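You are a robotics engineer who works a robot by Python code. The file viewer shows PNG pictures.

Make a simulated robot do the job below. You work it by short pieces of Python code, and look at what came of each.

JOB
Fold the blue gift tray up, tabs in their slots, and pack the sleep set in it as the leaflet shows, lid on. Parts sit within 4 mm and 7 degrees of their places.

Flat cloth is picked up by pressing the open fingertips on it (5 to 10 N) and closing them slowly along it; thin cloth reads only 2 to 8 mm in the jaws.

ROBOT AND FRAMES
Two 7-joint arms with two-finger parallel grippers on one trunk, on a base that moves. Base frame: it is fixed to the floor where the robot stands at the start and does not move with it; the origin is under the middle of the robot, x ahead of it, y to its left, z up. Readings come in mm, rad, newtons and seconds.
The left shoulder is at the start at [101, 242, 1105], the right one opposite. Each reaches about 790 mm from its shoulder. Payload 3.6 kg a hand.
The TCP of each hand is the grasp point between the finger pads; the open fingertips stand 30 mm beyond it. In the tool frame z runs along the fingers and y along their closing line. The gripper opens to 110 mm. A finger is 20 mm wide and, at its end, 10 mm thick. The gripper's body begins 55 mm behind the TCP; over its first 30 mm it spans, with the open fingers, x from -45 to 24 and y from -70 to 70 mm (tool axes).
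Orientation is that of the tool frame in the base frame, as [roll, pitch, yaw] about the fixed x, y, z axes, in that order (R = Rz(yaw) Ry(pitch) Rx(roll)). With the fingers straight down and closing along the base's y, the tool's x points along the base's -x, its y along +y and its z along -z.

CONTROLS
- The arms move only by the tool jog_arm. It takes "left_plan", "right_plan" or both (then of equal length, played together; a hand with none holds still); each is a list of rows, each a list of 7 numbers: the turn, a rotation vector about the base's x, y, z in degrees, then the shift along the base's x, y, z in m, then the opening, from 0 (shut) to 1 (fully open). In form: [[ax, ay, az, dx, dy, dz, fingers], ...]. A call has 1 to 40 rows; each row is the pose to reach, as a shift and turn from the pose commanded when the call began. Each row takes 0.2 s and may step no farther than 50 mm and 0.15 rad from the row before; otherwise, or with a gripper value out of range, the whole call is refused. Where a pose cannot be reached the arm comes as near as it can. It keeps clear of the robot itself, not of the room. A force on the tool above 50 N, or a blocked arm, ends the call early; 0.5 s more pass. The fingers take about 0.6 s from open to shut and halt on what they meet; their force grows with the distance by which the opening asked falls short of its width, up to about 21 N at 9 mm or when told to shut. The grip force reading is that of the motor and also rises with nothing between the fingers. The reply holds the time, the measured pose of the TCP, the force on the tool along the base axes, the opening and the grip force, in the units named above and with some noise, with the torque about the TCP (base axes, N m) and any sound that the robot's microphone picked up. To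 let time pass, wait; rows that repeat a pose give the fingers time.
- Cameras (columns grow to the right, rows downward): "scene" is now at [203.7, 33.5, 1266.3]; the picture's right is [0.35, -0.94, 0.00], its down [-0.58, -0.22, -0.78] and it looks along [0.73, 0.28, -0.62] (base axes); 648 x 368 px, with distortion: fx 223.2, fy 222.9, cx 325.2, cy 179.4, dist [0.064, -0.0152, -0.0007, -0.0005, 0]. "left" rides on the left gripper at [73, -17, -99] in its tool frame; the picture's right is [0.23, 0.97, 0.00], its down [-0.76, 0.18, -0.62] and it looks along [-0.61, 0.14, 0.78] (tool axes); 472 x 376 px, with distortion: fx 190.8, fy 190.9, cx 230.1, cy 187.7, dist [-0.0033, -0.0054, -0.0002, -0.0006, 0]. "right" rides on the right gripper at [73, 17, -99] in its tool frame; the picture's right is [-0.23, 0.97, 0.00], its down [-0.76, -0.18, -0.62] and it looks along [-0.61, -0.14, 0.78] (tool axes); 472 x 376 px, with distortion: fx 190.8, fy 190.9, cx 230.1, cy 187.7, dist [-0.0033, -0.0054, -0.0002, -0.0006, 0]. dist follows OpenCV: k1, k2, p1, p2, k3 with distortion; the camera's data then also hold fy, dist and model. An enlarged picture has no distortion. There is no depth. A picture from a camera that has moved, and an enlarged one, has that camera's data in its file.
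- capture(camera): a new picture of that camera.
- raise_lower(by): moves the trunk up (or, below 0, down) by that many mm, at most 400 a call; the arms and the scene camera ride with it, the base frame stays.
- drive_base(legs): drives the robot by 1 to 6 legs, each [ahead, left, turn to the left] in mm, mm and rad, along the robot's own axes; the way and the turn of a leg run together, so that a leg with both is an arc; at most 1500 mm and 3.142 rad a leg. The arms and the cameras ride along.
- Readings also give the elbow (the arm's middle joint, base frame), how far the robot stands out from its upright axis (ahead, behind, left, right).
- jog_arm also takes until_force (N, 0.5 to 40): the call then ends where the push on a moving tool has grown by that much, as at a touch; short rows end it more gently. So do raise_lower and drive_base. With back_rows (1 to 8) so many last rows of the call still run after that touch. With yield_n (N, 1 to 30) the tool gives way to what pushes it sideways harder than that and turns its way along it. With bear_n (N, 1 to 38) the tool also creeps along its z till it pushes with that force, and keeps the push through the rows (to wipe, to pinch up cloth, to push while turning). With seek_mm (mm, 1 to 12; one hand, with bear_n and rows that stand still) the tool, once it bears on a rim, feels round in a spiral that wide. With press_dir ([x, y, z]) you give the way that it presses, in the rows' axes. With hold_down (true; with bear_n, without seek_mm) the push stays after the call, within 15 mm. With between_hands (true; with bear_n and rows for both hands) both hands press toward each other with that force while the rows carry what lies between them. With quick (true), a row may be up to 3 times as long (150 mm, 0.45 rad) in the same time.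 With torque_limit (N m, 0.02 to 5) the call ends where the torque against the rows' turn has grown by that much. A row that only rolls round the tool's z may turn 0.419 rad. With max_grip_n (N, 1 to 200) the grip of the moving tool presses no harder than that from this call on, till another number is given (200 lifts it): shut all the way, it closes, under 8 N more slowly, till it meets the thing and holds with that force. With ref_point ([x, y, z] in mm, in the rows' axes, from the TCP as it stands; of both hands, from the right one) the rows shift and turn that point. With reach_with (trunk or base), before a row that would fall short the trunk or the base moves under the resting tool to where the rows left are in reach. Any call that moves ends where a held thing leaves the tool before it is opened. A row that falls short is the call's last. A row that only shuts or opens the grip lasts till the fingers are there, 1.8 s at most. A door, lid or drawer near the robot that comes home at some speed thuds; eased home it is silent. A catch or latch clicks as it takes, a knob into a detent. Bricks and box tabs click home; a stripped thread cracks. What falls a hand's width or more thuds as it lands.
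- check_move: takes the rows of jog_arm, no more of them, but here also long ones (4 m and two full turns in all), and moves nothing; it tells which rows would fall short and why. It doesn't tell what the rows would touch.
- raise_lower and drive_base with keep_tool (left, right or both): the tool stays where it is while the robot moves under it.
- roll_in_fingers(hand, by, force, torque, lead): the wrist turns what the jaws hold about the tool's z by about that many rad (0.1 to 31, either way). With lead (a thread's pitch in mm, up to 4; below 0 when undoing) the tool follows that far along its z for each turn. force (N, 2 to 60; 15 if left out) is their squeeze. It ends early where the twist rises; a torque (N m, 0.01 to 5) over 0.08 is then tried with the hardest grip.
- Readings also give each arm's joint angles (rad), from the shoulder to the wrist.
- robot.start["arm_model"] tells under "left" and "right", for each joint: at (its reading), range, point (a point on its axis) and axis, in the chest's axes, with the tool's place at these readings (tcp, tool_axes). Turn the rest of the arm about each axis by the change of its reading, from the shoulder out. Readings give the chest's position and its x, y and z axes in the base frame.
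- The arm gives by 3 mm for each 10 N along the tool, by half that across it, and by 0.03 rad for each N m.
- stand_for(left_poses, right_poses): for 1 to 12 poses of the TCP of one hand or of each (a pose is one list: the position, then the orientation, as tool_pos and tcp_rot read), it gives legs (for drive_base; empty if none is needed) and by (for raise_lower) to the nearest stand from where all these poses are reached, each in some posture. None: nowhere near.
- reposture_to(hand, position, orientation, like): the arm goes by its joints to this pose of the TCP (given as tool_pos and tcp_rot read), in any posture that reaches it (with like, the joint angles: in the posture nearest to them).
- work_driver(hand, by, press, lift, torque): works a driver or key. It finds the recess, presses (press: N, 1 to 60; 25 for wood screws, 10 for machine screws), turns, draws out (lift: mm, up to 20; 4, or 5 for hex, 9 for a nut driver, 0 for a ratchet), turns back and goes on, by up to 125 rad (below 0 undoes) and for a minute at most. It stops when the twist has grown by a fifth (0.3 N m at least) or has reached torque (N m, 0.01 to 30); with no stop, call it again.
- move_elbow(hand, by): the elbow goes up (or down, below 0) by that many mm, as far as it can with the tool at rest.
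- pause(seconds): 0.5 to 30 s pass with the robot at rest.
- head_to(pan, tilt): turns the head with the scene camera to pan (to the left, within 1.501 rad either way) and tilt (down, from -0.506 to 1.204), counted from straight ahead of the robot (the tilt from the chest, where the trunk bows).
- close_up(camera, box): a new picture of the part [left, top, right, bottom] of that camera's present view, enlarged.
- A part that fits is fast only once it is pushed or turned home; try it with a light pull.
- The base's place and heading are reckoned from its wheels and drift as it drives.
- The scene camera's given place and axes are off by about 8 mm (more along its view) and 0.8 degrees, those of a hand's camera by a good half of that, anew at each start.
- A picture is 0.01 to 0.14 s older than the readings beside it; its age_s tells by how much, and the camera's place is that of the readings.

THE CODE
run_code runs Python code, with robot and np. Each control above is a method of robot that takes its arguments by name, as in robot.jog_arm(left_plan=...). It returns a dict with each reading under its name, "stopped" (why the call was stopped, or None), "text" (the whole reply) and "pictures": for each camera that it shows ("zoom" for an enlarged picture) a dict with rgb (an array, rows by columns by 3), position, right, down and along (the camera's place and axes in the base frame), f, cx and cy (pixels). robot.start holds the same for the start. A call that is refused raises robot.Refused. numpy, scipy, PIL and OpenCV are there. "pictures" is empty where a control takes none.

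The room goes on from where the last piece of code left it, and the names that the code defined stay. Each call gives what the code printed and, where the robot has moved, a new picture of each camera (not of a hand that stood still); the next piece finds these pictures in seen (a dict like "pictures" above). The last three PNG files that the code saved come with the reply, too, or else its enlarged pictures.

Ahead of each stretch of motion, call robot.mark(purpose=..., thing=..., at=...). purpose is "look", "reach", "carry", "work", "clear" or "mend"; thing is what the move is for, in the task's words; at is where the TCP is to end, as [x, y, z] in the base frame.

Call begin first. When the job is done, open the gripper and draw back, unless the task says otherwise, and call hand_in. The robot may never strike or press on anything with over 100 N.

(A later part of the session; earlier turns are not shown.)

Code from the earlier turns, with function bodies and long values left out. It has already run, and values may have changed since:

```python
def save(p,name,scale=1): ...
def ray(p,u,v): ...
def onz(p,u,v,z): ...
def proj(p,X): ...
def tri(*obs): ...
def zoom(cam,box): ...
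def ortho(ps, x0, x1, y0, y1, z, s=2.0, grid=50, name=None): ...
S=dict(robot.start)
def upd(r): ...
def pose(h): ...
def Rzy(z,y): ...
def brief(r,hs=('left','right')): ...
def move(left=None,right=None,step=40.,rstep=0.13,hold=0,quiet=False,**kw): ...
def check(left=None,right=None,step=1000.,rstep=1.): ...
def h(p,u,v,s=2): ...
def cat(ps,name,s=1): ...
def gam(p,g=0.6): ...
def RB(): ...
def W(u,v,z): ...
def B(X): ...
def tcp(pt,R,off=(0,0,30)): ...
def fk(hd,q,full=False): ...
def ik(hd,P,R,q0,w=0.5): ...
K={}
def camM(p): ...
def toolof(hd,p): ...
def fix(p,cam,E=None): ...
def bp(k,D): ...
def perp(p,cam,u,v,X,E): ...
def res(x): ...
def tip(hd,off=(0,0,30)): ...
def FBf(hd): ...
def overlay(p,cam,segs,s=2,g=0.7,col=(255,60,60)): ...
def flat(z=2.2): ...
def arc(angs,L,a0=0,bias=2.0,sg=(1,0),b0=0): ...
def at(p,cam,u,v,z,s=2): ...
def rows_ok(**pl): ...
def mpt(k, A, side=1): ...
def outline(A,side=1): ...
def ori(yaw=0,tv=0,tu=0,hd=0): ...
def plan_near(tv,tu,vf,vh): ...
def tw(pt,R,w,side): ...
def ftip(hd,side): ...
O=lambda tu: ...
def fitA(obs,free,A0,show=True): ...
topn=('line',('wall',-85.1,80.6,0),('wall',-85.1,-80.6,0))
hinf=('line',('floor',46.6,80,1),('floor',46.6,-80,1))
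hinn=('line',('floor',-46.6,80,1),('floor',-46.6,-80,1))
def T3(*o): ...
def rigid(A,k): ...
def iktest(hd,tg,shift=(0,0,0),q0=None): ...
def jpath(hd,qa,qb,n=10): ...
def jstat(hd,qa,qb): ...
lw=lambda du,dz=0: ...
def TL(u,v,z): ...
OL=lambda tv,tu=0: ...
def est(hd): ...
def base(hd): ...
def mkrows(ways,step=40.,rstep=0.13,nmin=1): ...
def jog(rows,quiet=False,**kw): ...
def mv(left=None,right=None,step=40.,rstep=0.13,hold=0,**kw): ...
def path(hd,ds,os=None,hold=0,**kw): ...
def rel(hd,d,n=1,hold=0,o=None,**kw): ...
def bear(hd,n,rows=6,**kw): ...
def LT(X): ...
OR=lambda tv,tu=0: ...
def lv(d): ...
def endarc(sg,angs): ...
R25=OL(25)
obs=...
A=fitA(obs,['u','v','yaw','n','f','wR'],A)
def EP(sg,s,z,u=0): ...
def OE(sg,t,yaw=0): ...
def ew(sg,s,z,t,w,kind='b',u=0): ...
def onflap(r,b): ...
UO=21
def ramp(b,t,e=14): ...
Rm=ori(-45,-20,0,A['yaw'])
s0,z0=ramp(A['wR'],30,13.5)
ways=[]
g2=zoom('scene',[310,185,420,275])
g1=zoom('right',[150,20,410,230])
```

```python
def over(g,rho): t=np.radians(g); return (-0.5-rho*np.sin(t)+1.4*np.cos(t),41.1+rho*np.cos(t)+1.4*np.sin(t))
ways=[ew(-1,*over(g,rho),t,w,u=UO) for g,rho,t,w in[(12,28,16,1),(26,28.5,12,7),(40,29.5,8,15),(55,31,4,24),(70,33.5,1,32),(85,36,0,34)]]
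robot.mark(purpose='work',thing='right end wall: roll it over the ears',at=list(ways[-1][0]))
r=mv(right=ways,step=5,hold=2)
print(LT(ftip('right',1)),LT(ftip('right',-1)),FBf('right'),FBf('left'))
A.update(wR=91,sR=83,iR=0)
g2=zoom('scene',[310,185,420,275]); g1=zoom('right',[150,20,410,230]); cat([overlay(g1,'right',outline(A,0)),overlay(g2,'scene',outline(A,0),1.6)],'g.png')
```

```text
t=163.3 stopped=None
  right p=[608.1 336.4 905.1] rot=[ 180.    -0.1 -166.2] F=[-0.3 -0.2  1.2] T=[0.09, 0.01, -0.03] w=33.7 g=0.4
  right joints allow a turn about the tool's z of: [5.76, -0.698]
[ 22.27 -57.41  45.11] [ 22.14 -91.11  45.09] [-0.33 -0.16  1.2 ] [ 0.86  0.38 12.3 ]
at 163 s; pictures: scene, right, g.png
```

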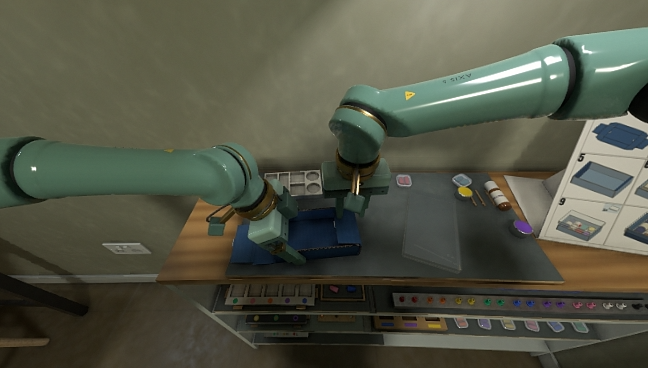

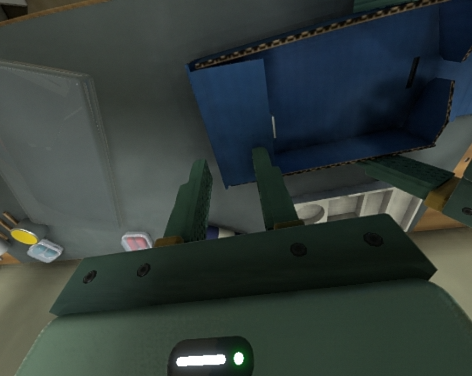

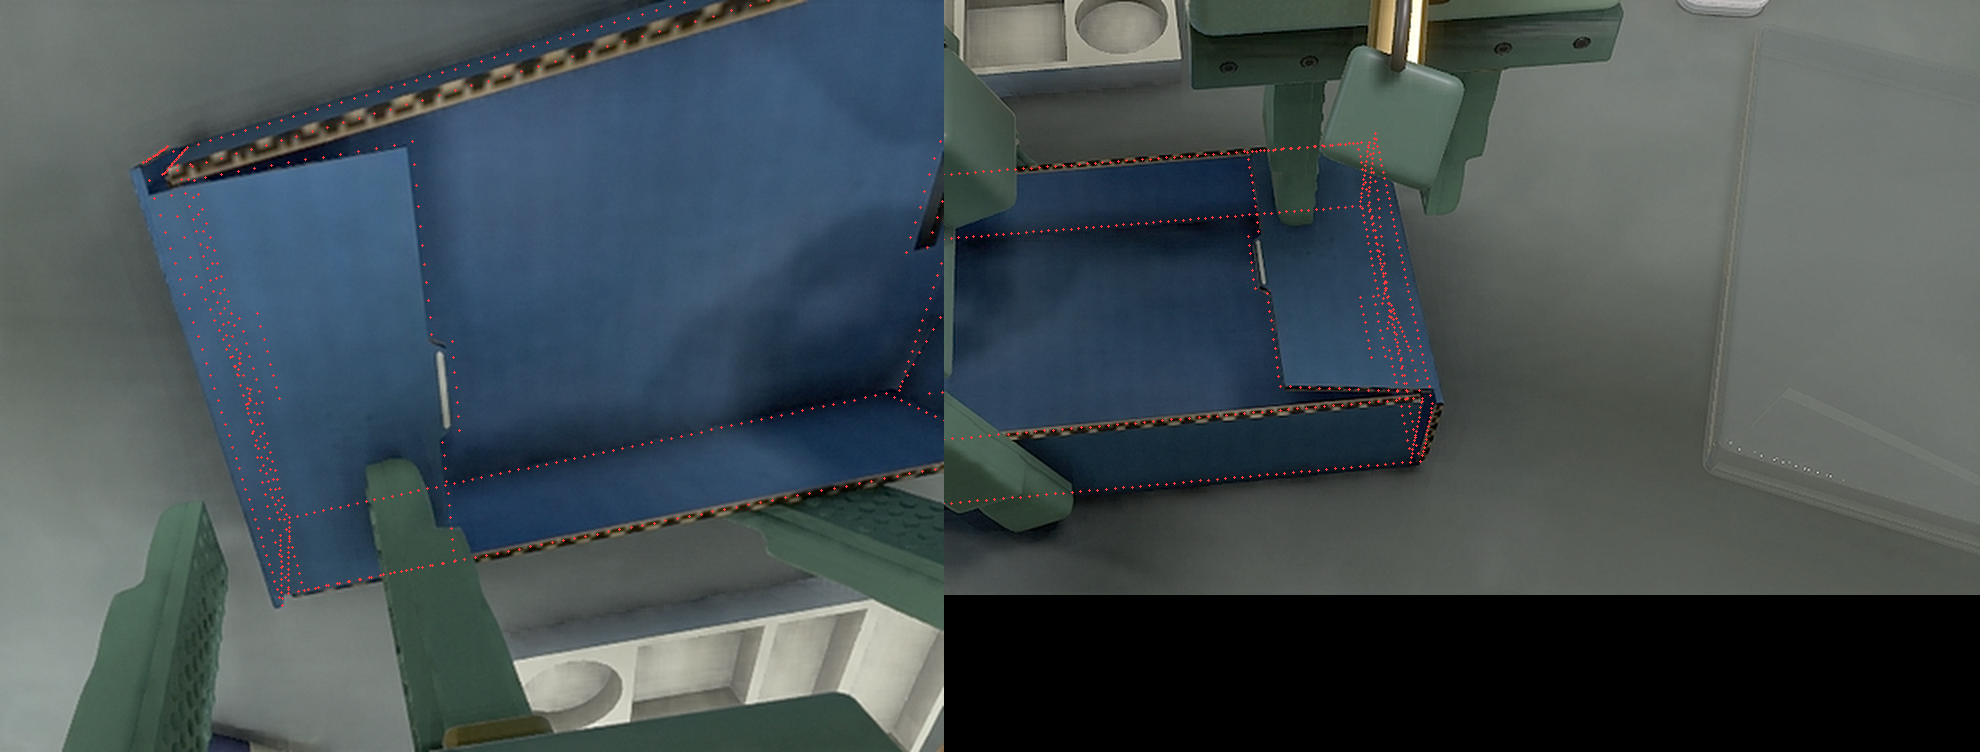

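```python
robot.mark(purpose='work',thing='both long walls: ease the grip',at=list(pose('left')[0]))
r=bear('left',12,5,max_grip_n=9)
print(LT(tip('left',(10,0,30))),FBf('left'),FBf('right'))
A.update(n=90,f=90,wR=89)
g2=zoom('right',[175,40,255,100]); g3=zoom('right',[200,150,280,210]); g1=zoom('left',[120,60,360,230]); cat([overlay(g2,'right',outline(A,0),1.4),overlay(g3,'right',outline(A,0),1.4),overlay(g1,'left',outline(A,0),1.4)],'g.png')
```

```text
t=164.6 stopped=None
  left p=[557.5 444.3 863.6] rot=[-180.    25.1  104. ] F=[ 0.9  0.8 10.7] T=[-0.05, -0.14, 0.2] w=95.3 g=10.1
  left joints allow a turn about the tool's z of: [3.316, -2.793]
[-0.73 38.99  2.19] [ 1.    0.66 10.7 ] [-0.71  0.71  2.2 ]
at 165 s; pictures: scene, g.png
```

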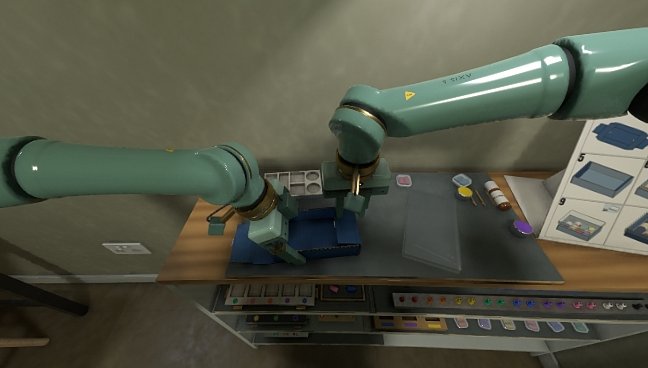

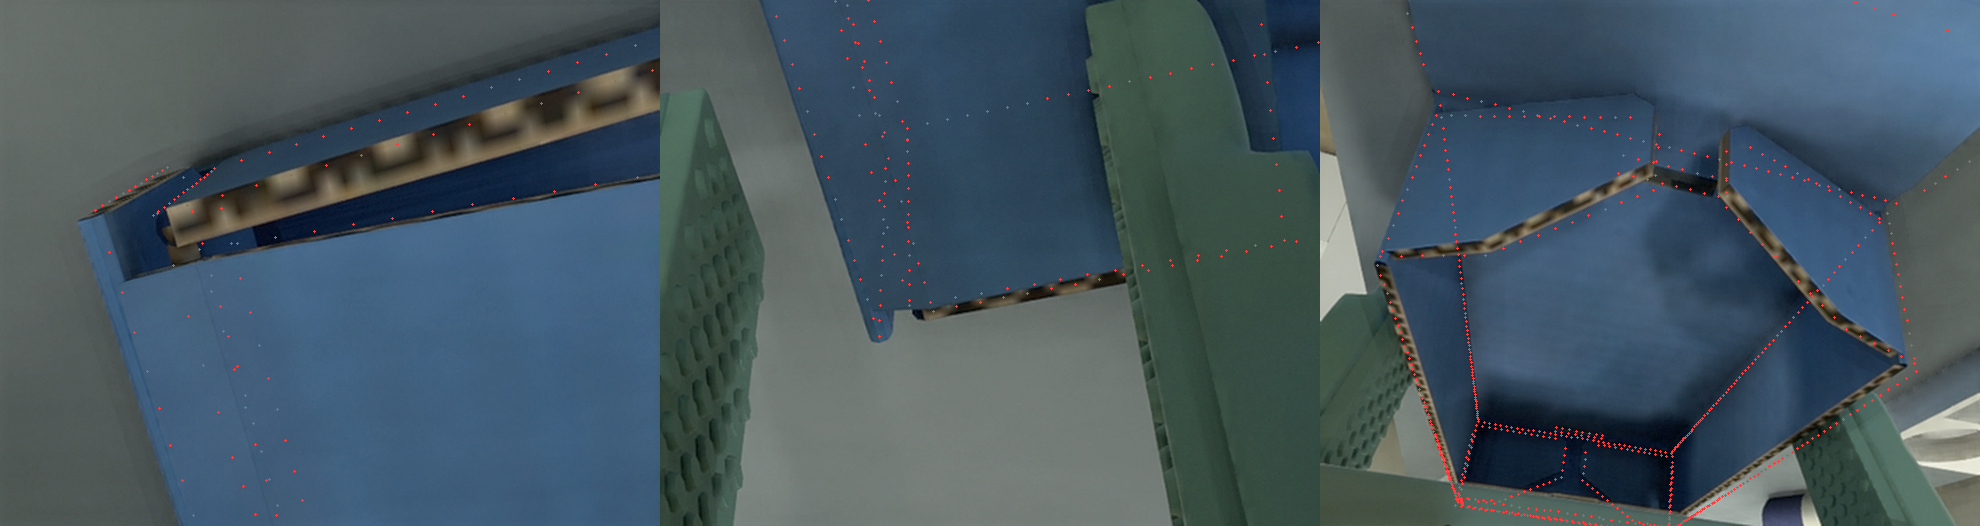

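```python
def pw(sg,si,z,so,u): return ew(sg,si,z,0,so-si,'p',u)
ways=[pw(-1,si,z,so,UO) for si,z,so in[(-27.3,39,5.5),(-27,32.5,3.4),(-25.5,26,2.4),(-23.3,21,2),(-20.5,17,1.8)]]
robot.mark(purpose='work',thing='right inner wall: tuck it in',at=list(ways[-1][0]))
r=mv(right=ways,step=3.6,hold=2)
print(LT(ftip('right',1)),LT(ftip('right',-1)),FBf('right'),FBf('left'))
A.update(wR=90,sR=100,iR=48)
g2=zoom('scene',[310,195,400,265]); g1=zoom('right',[170,30,370,200]); cat([overlay(g1,'right',outline(A,0)),overlay(g2,'scene',outline(A,0),1.6)],'g.png')
```

```text
t=167.1 stopped=None
  right p=[607.1 334.7 877.2] rot=[-179.7    0.1 -165.8] F=[-0.7 -0.4  3.8] T=[0.08, 0.0, 0.0] w=22.7 g=1.8
  right joints allow a turn about the tool's z of: [5.76, -0.698]
[ 20.91 -64.47  17.15] [ 20.98 -87.17  17.25] [-0.75 -0.3   3.8 ] [ 1.97 -0.38 12.8 ]
at 167 s; pictures: scene, right, g.png
```

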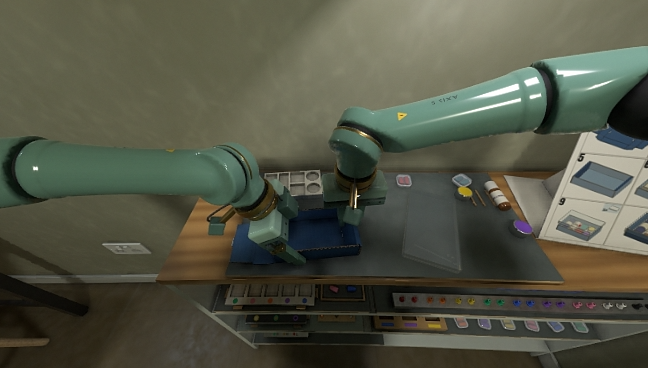

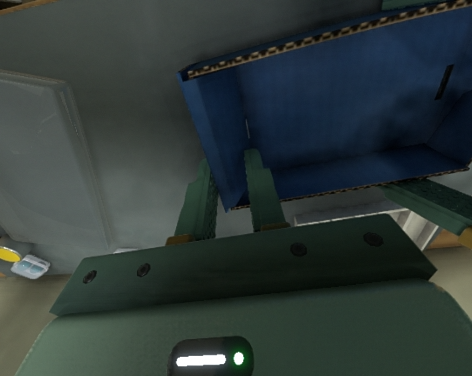

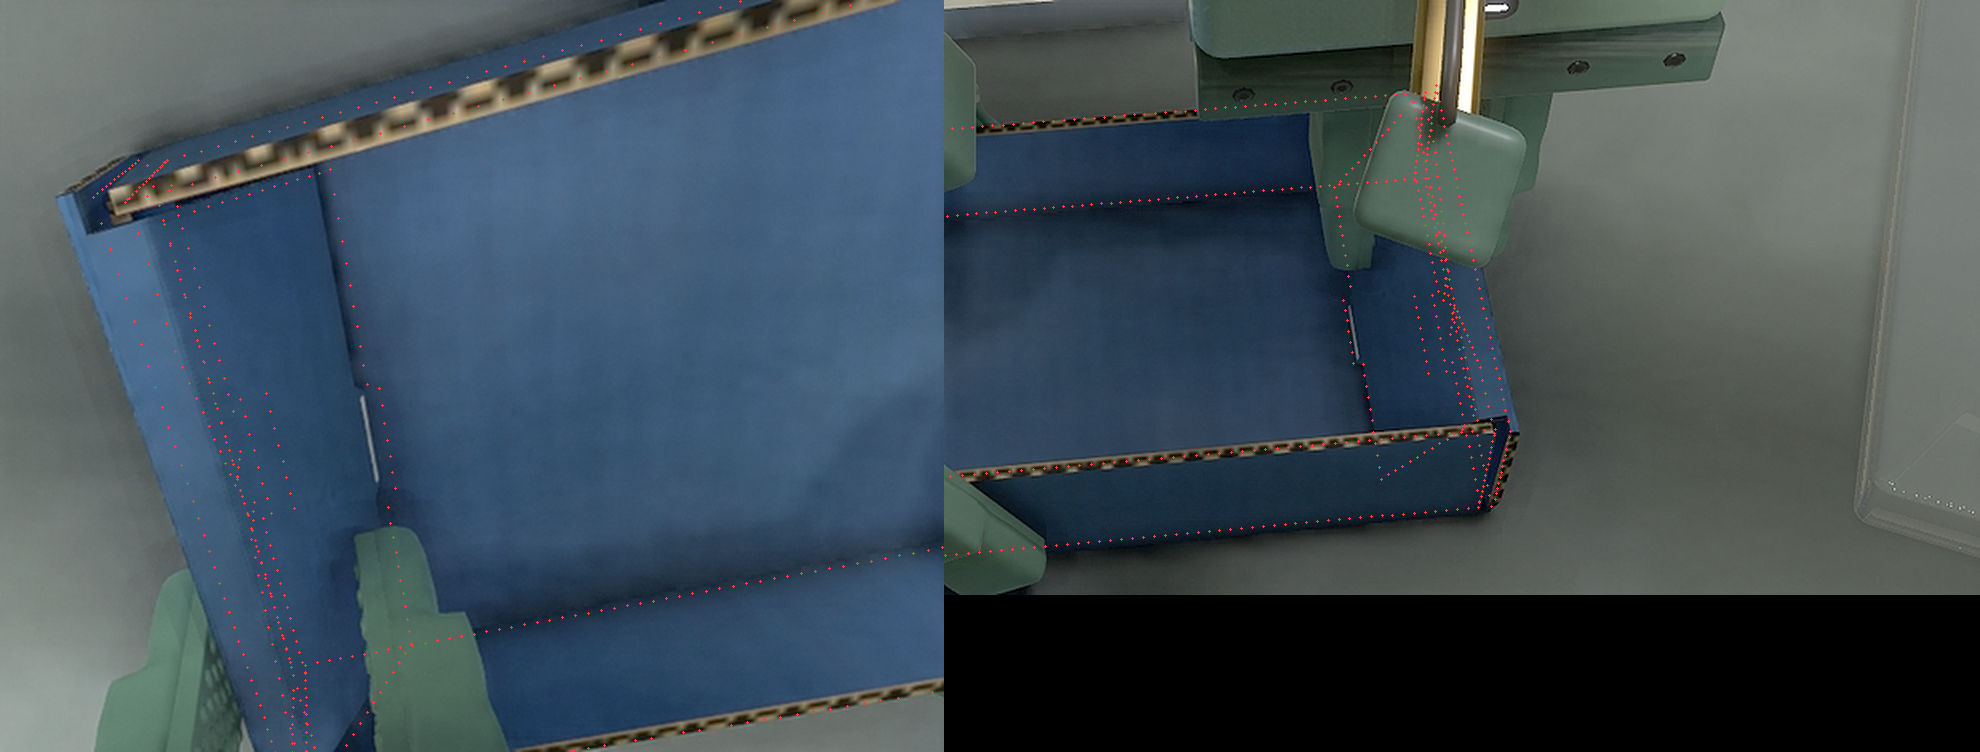

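```python
ways=[pw(-1,si,z,so,UO) for si,z,so in[(-17.5,15,0.6),(-14,13,0.2),(-10.5,12,-.2),(-7,11.5,-1),(-4.2,11.5,-4.2)]]
robot.mark(purpose='work',thing='right tab: into its slot',at=list(ways[-1][0]))
r=mv(right=ways,step=2.2,hold=3)
print(LT(ftip('right',1)),LT(ftip('right',-1)),FBf('right'),FBf('left'))
A.update(wR=90,sR=95,iR=85)
g2=zoom('left',[180,190,260,240]); g1=zoom('right',[170,30,370,200]); cat([overlay(g1,'right',outline(A,0)),gam(g2,.5)],'g.png')
```

```text
t=169.0 stopped=None
  right p=[607.1 334.  876.9] rot=[ 179.     0.2 -165.8] F=[ 0.   6.6 10.6] T=[0.5, 0.12, -0.03] w=17.2 g=17.8
  right joints allow a turn about the tool's z of: [5.76, -0.698]
[ 20.8  -67.24  17.06] [ 20.87 -84.44  16.75] [ 0.94  6.53 10.6 ] [ 2.56 -1.18 11.7 ]
at 169 s; pictures: scene, right, g.png
```

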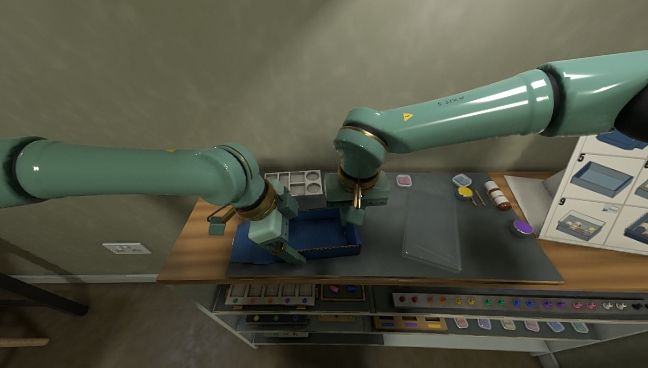

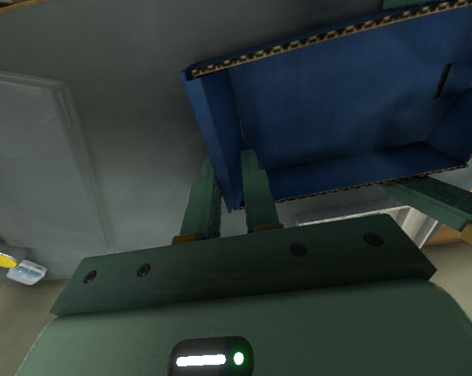

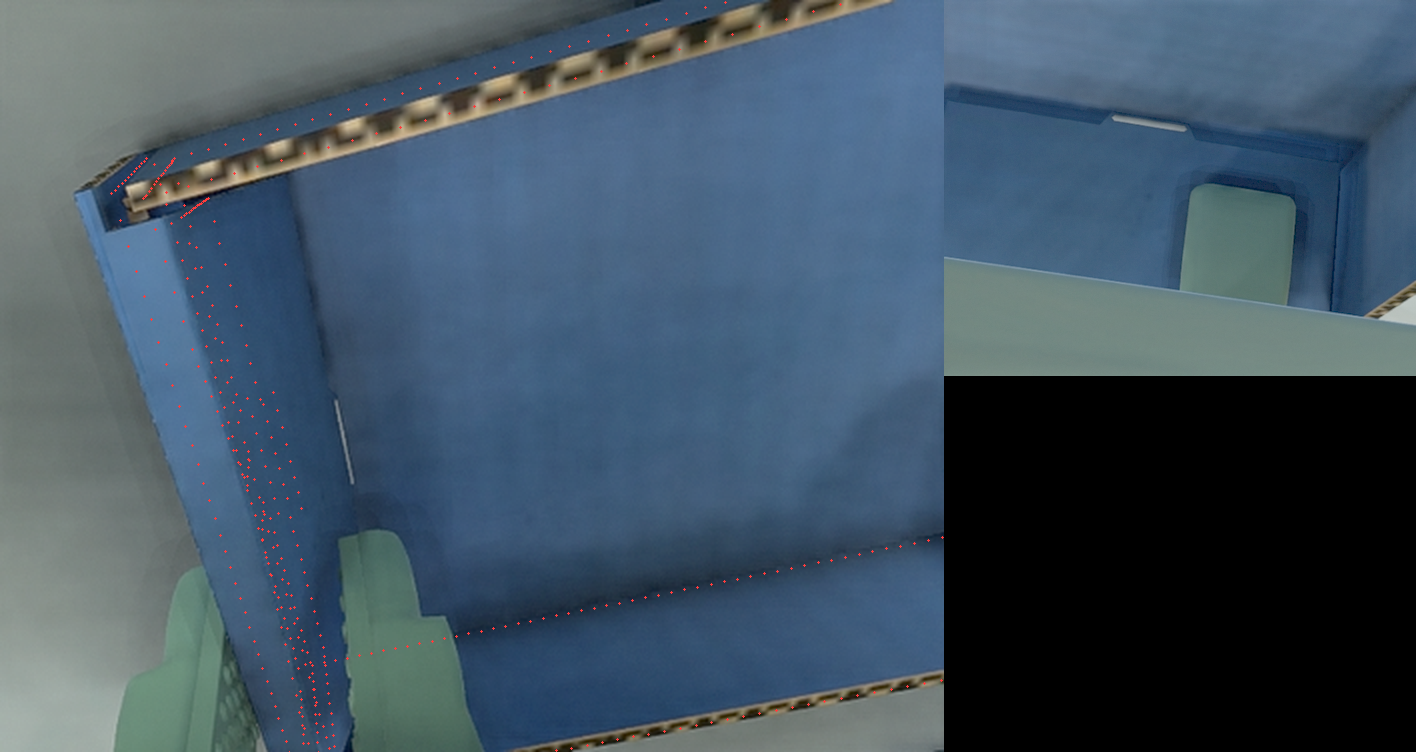

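```python
print(LT(B(base('right')[0]))-[0,0,30])
r=path('right',[(0,0,2),(0,0,4),(0,0,5.5),(0,0,7)],hold=3)
print(LT(ftip('right',1)),LT(ftip('right',-1)),FBf('right'),FBf('left'))
g2=zoom('left',[180,190,260,240]); g1=zoom('right',[170,30,370,200]); cat([overlay(g1,'right',outline(A,0)),gam(g2,.5)],'g.png')
```

```text
[ 20.73 -78.41  12.46]
t=170.5 stopped=None
  right p=[607.6 330.  878.1] rot=[-179.9    0.  -165.9] F=[ 1.  -3.7 -1.1] T=[-0.09, -0.12, 0.06] w=8.6 g=21.4
  right joints allow a turn about the tool's z of: [5.76, -0.698]
[ 20.23 -76.14  18.09] [ 20.24 -84.74  18.11] [ 0.46 -3.8  -1.1 ] [ 1.08  1.87 11.4 ]
at 171 s; pictures: scene, right, g.png
```

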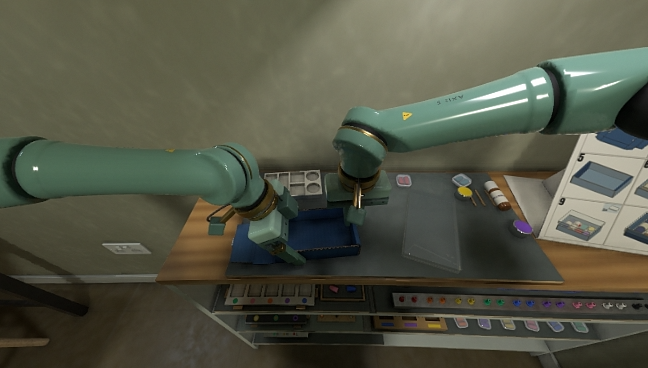

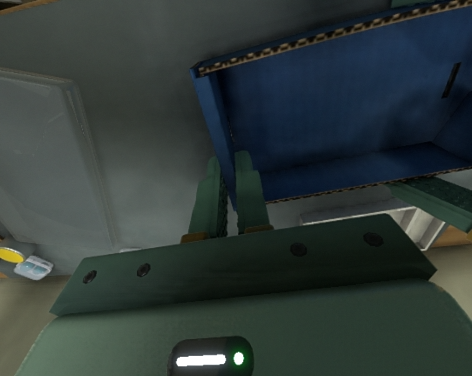

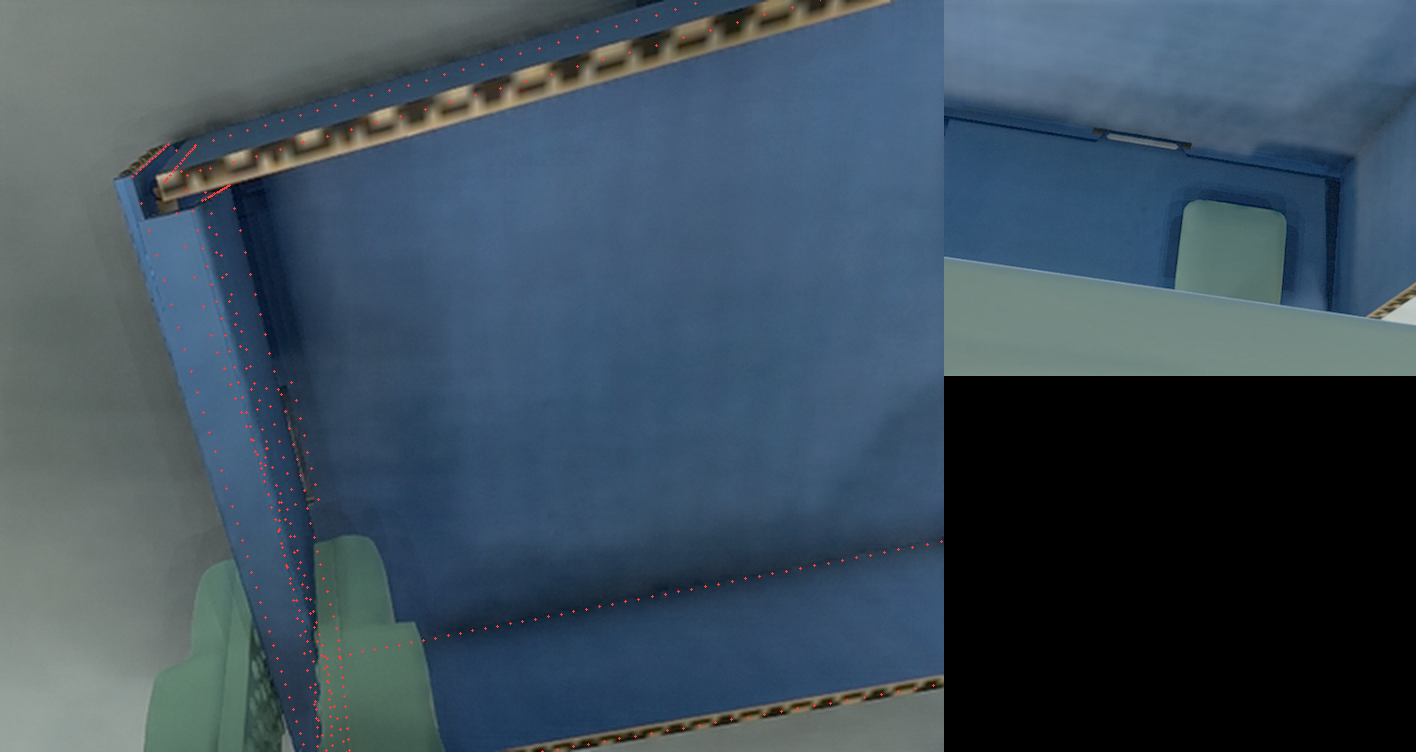

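```python
r=path('right',[(0,-.6,-1.5),(0,-1,-3.5),(0,-1,-5.5),(0,-1,-7.5),(0,-1,-9)],hold=2,max_grip_n=12)
print(LT(ftip('right',1)),LT(ftip('right',-1)),FBf('right'),FBf('left'))
g2=zoom('left',[180,190,260,240]); g1=zoom('right',[170,30,370,200]); cat([overlay(g1,'right',outline(A,0)),gam(g2,.5)],'g.png')
```

```text
t=172.0 stopped=None
  right p=[607.3 330.6 875. ] rot=[ 179.9    0.3 -165.9] F=[ 0.4  0.6 14.9] T=[0.01, 0.08, 0.0] w=9.0 g=12.3
  right joints allow a turn about the tool's z of: [5.76, -0.698] | heard: click
[ 20.23 -75.16  15.01] [ 20.25 -84.16  14.99] [ 0.48  0.54 14.9 ] [ 2.72 -0.09 11.  ]
at 172 s; pictures: scene, g.png
```

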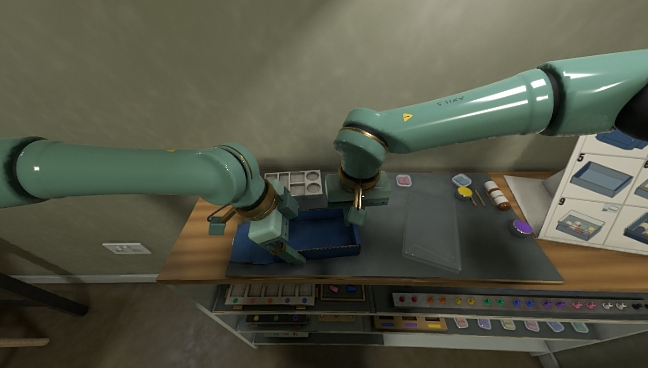

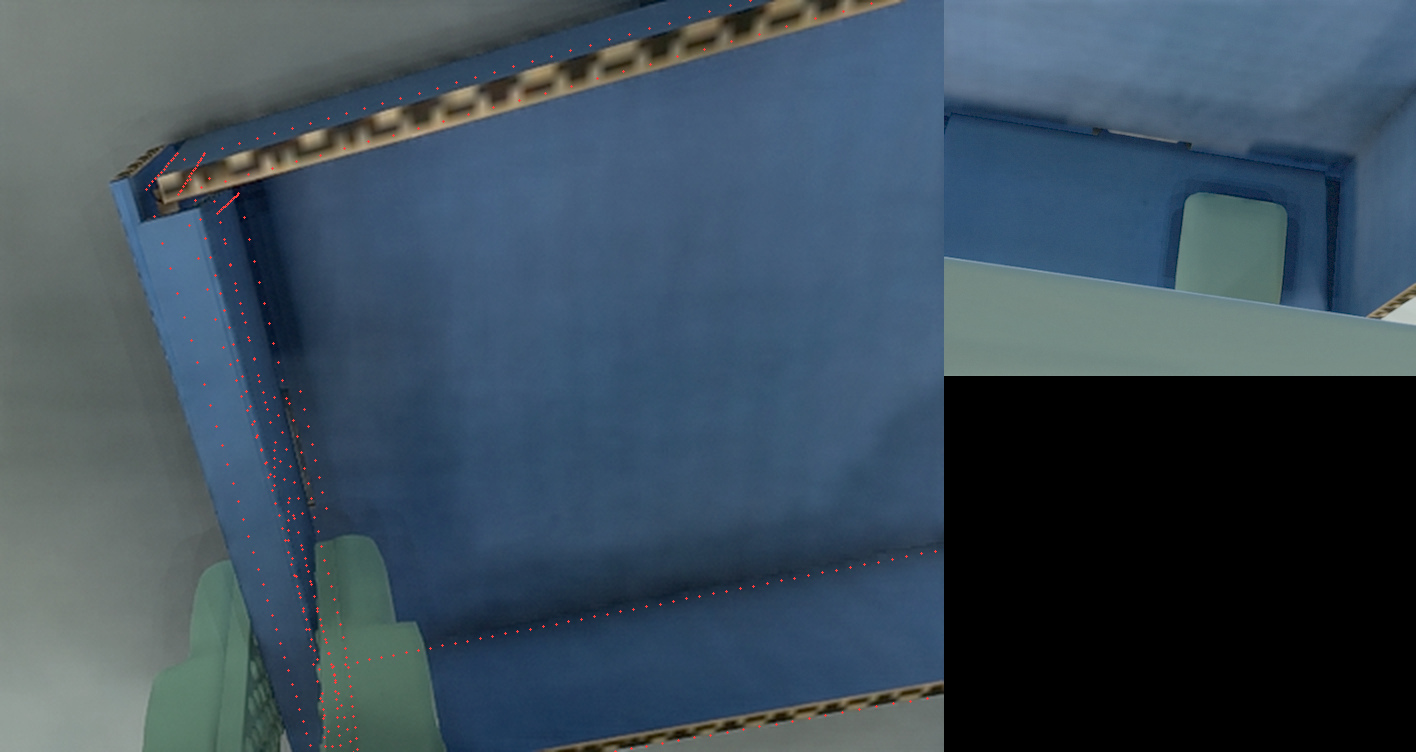

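```python
robot.mark(purpose='clear',thing='both long walls',at=list(tcp(TL(0,32,14),R25)))
r=path('left',[(0,0,2),(0,0,4),(0,1,7),(0,2,10)],os=[96,101,106,110],hold=1,max_grip_n=200)
print(LT(tip('left')),FBf('left'),FBf('right'))
A.update(wL=8,eLn=65,eLf=65)
g1=zoom('left',[80,0,400,240]); g2=zoom('right',[170,0,472,230]); cat([overlay(g1,'left',outline(A,0)),overlay(g2,'right',outline(A,0))],'g.png')
```

```text
t=173.2 stopped=None
  left p=[555.4 446.9 869.3] rot=[-179.5   25.2  103.9] F=[ 0.  -0.7  0. ] T=[0.03, -0.02, 0.03] w=110.0 g=0.0
  left joints allow a turn about the tool's z of: [3.316, -2.793]
[-2.42 32.94 12.15] [-0.1  -0.69  0.  ] [-1.82 -0.04 14.2 ]
at 173 s; pictures: scene, left, g.png
```

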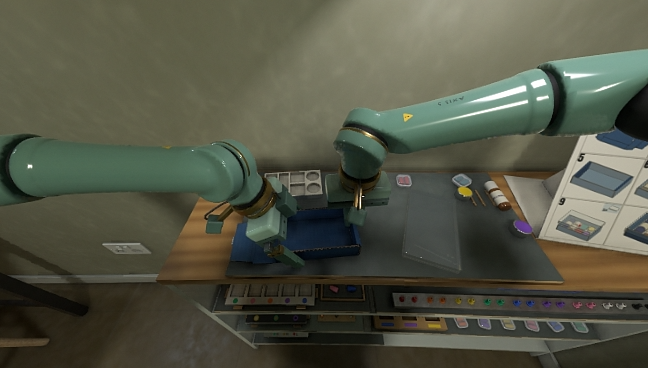

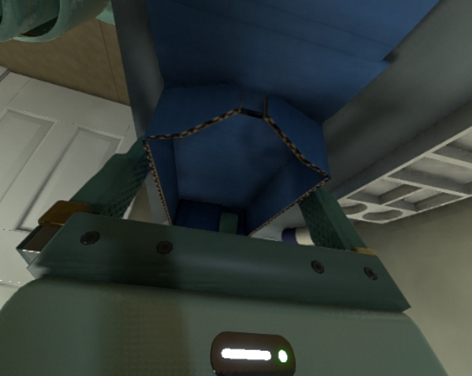

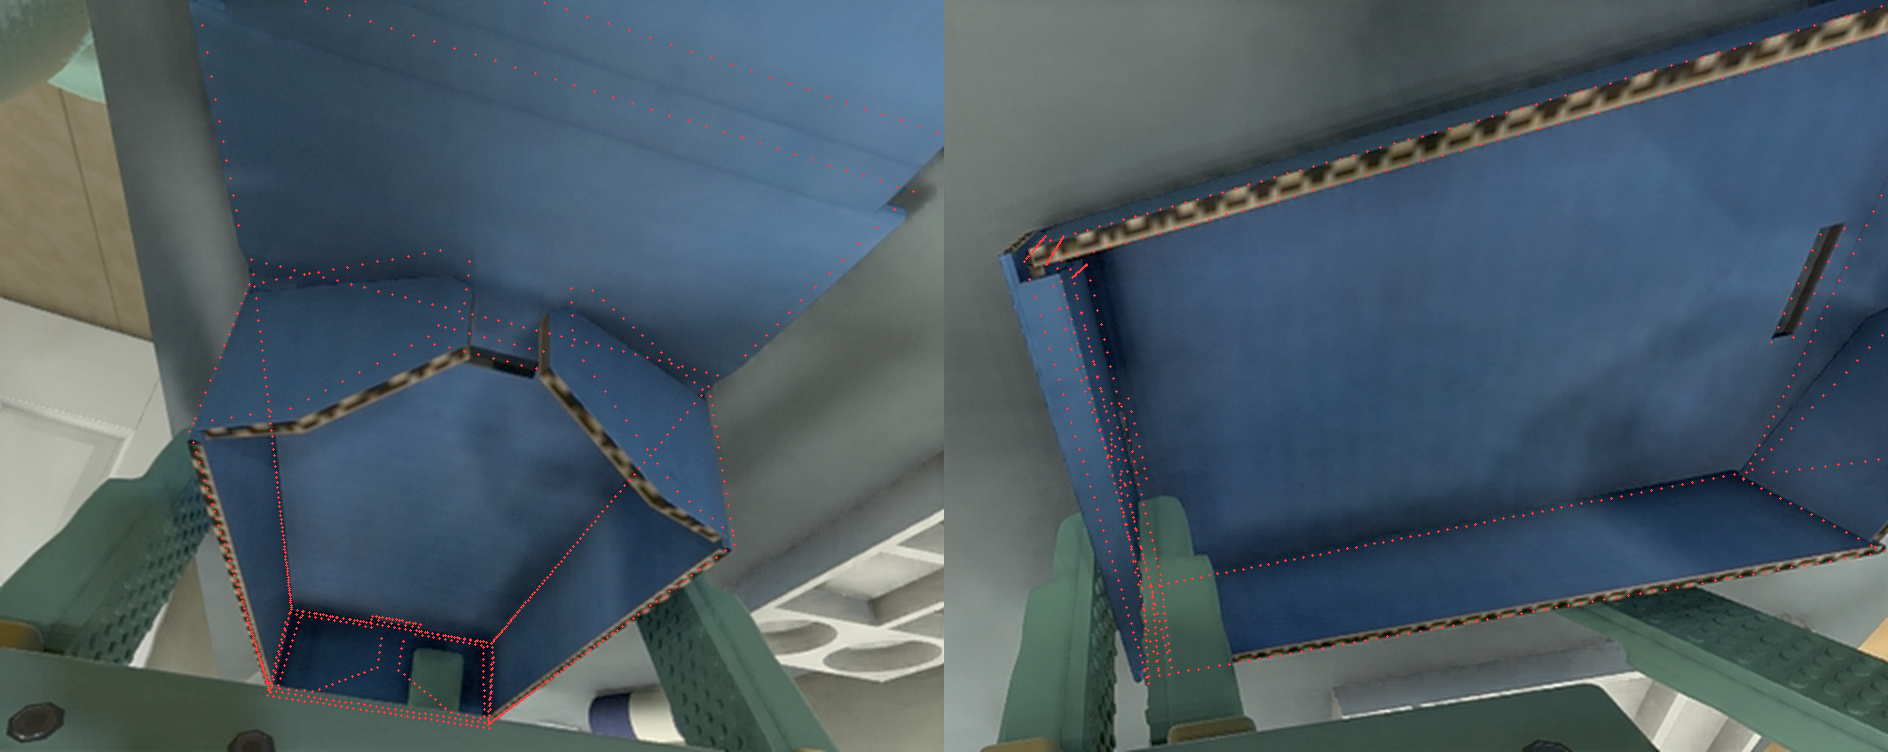

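```python
R12=OL(12)
ways=[(tcp(TL(-1,42,36),OL(23)),OL(23),110),(tcp(TL(0,62,54),OL(20)),OL(20),92),(tcp(TL(0,106,54),OL(15)),OL(15),40),(tcp(TL(0,116,38),R12),R12,30),(tcp(TL(0,115,20),R12),R12,30),(tcp(TL(0,87,20),R12),R12,30)]
robot.mark(purpose='work',thing='left ears: push in square',at=list(ways[-1][0]))
r=mv(left=ways,step=[14,14,15,12,9,6],hold=1)
print(LT(tip('left')),FBf('right'),FBf('left'))
A.update(wL=17,eLf=92,eLn=92)
g2=zoom('scene',[215,200,325,280]); g1=zoom('left',[110,0,390,230]); cat([overlay(g1,'left',outline(A,0)),overlay(g2,'scene',outline(A,0),1.6)],'g.png')
```

```text
t=176.9 stopped=None
  left p=[546.7 494.4 879.9] rot=[179.6  11.8 104.2] F=[-0.6  0.9  0.4] T=[0.03, 0.01, -0.03] w=29.5 g=0.1
  left joints allow a turn about the tool's z of: [3.491, -3.142]
[ 1.19 87.75 20.54] [ 0.09  0.59 14.8 ] [-0.47  0.98  0.4 ]
at 177 s; pictures: scene, left, g.png
```

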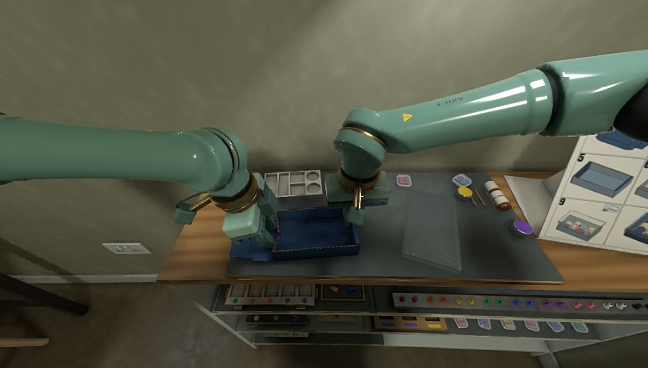

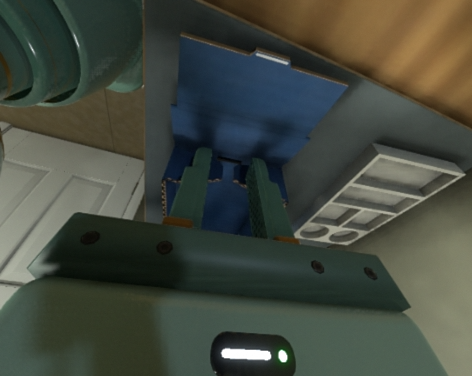

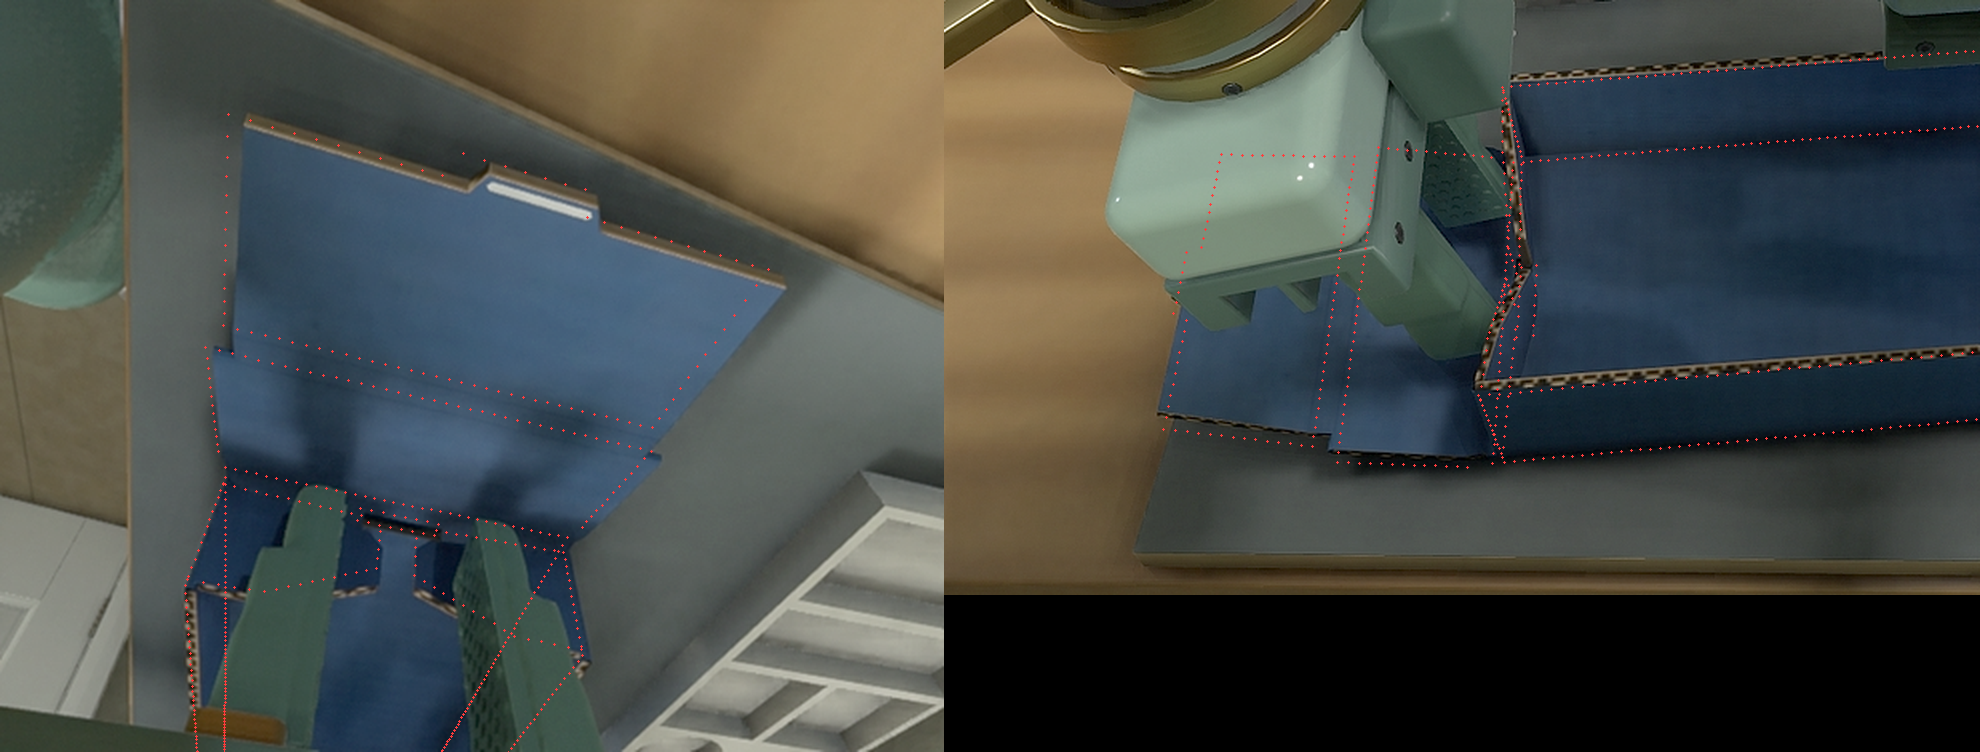

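```python
obs=[(('inner',-41,166),'left',h(g1,245,125)),(('inner',41,166),'left',h(g1,785,289)),(('end',-47.9,123),'left',h(g1,213,349)),(('end',47.9,123),'left',h(g1,660,461)),(('wall',-85.1,80.6,0),'left',h(g1,190,590)),(('wall',85.1,80.6,0),'left',h(g1,588,662)),(('floor',10.9,74.8),'left',h(g1,436,538)),
(('inner',-41,166),'scene',h(g2,1158-944,411,1.6)),(('end',-47.9,123),'scene',h(g2,1329-944,450,1.6)),(('wall',-85.1,80.6,0),'scene',h(g2,1478-944,385,1.6)),(('wall',85.1,80.6,0),'scene',h(g2,1512-944,80,1.6)),(topn,'scene',h(g2,1960-944,352,1.6))]
A=fitA(obs,['u','v','yaw','wL'],A)
Rm=ori(-45,20,0,A['yaw'])
s0,z0=ramp(A['wL'],30,14)
ways=[(tcp(TL(0,96,50),OL(12)),OL(12),24),(tcp(TL(12,150,60),Rm),Rm,8),ew(1,94,44,30,0,u=UO),ew(1,s0+8,z0+9,30,0,u=UO),ew(1,s0+1.5,z0,30,0,u=UO)]
robot.mark(purpose='reach',thing='left end flap',at=list(ways[-1][0]))
r=mv(left=ways,step=[14,25,25,10,6],rstep=.13)
print(LT(tip('left',(0,-10,30))),(s0,z0),FBf('right'),FBf('left'),S['left_joint angles'])
A.update(eLf=80,eLn=80)
g2=zoom('scene',[215,200,325,280]); g1=zoom('left',[50,30,310,230]); cat([overlay(g1,'left',outline(A,0)),overlay(g2,'scene',outline(A,0),1.6)],'g.png')
```

```text
{'u': -14.0, 'v': 3.5, 'yaw': 4.9, 'wL': 17.8} res [0.3 0.  1.  0.4 1.6 1.1 1.1 1.4 1.6 1.4 2.4 0.6]
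t=181.8 stopped=None
  left p=[547.7 585.1 863.5] rot=[-150.    -0.1 -167. ] F=[-0.2 -0.4  0. ] T=[-0.01, 0.01, -0.02] w=0.0 g=16.8
  left joints allow a turn about the tool's z of: [4.189, -2.094]
[ 20.46 158.15  12.52] (np.float64(71.8784876008336), np.float64(13.448310595368536)) [-0.66  1.   13.5 ] [-0.25 -0.37  0.  ] [1.881, 1.115, -1.944, 2.084, 2.061, -1.007, 1.154]
at 182 s; pictures: scene, left, g.png
```

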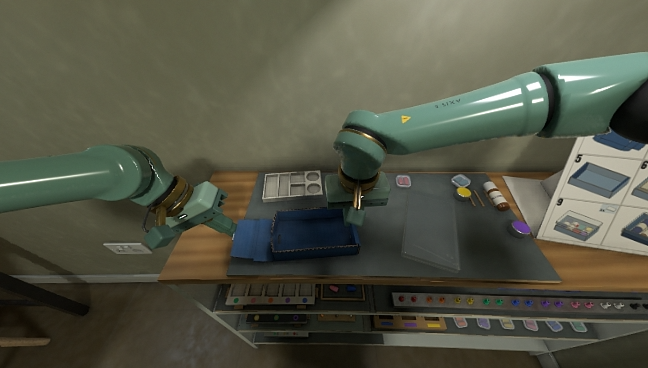

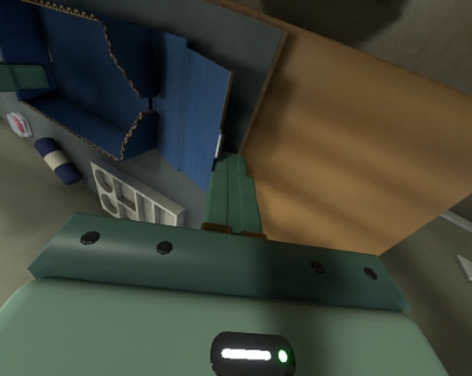

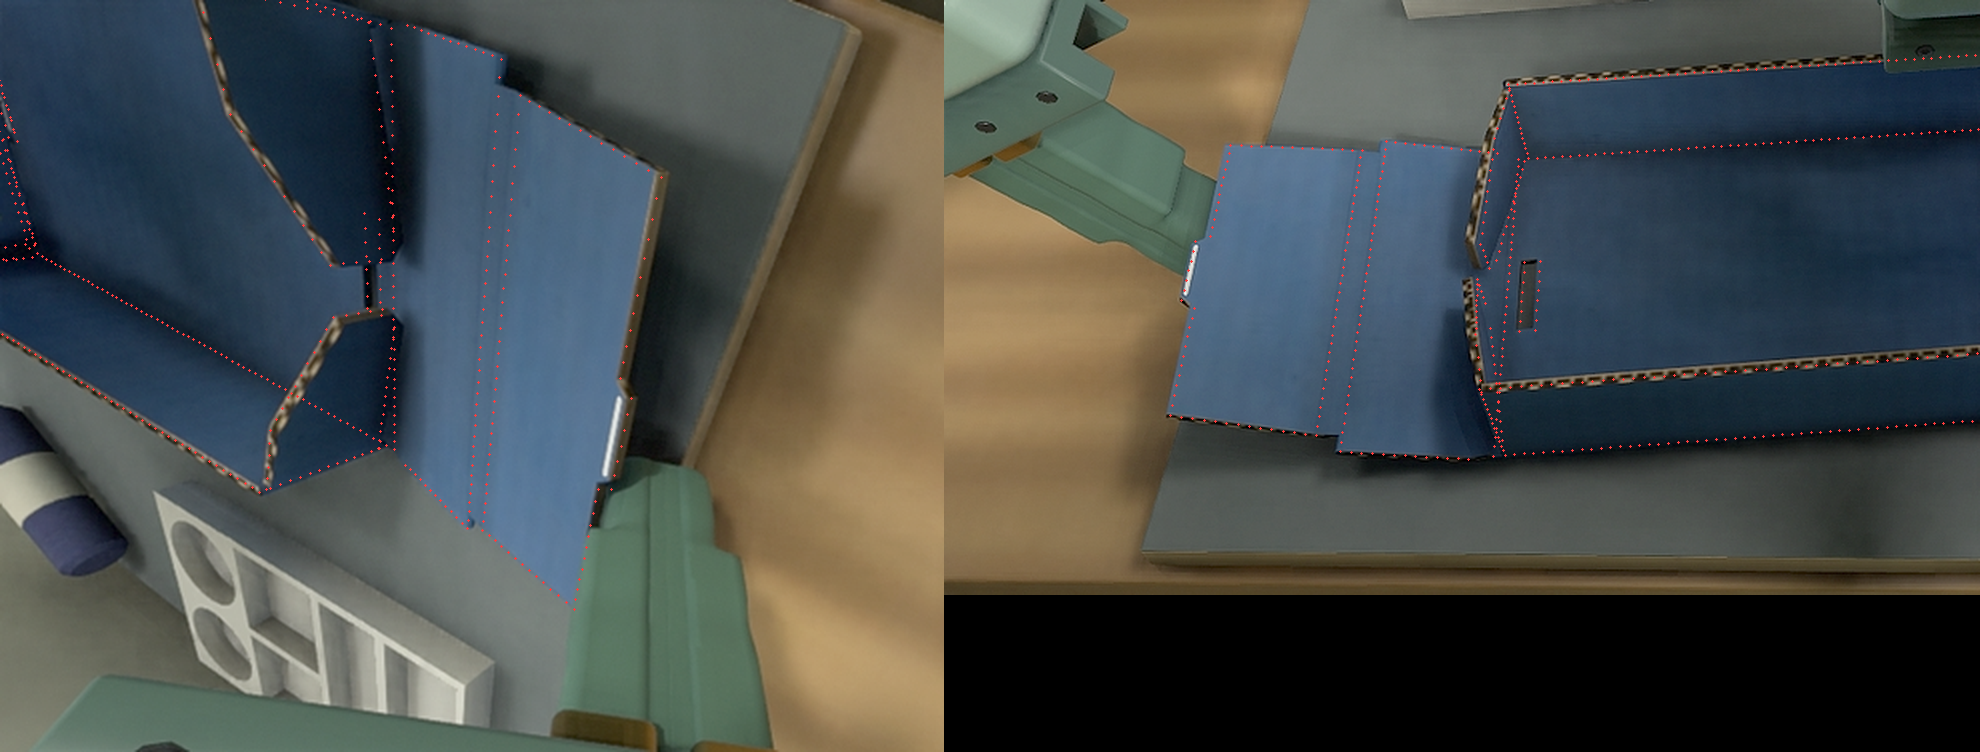

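```python
print(A, UO)
pl=zoom('left',[0,0,472,376]) if False else None
```

```text
{'n': 90, 'f': 90, 'eLn': 80, 'eLf': 80, 'eRn': 90, 'eRf': 90, 'wL': 17.811879046385492, 'sL': 0.0, 'iL': 0.0, 'wR': 90, 'sR': 95, 'iR': 85, 'u': -14.044675277876248, 'v': 3.4926689873978454, 'z': 1.7, 'rx': 0, 'ry': 0, 'yaw': 4.8686714987389665} 21
at 182 s; pictures: none, as the robot has not moved
```

```python
ways=[ew(1,*ramp(b,30,14),30,0,u=UO) for b in[22,28,35,43,51,59]]+[ew(1,*onflap(69,b),t,0,u=UO) for b,t in[(67,28),(75,25),(83,22),(90,19)]]
robot.mark(purpose='work',thing='left end wall of the blue gift tray',at=list(map(float,ways[-1][0])))
r=mv(left=ways,step=12.5)
print(S['left_force'] if 'left_force' in S else [k for k in S])
```

```text
t=184.9 stopped=None
  left p=[564.9 508.  925.2] rot=[-161.    -0.1 -166.9] F=[-0.1  0.7 -0.1] T=[0.0, 0.04, 0.03] w=0.0 g=16.3
  left joints allow a turn about the tool's z of: [4.887, -1.92]
['stopped', 'text', 'time', 'left_tool_pos', 'left_tcp_rot', 'left_ft_force', 'left_ft_torque', 'left_width', 'left_finger_force', 'left_joint angles', 'left_elbow', 'right_tool_pos', 'right_tcp_rot', 'right_ft_force', 'right_ft_torque', 'right_width', 'right_finger_force', 'right_joint angles', 'right_elbow', 'trunk travel left (down, up)', 'robot x, y, heading', 'stands out', 'chest position', 'chest axes', 'head pan, tilt', 'pictures', 'arm_model', "right joints allow a turn about the tool's z of", "left joints allow a turn about the tool's z of", 'left_mean force', 'left_still pressing with', 'right_mean force', 'stopped in row 6 (right hand)', 'stopped in row 7 (right hand)', 'right hand out of reach, approached as far as the arm can', 'stopped in row 15 (right hand)', 'right_still pressing with', 'stopped in row 8 (left hand)', 'heard']
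at 185 s; pictures: scene, left
```

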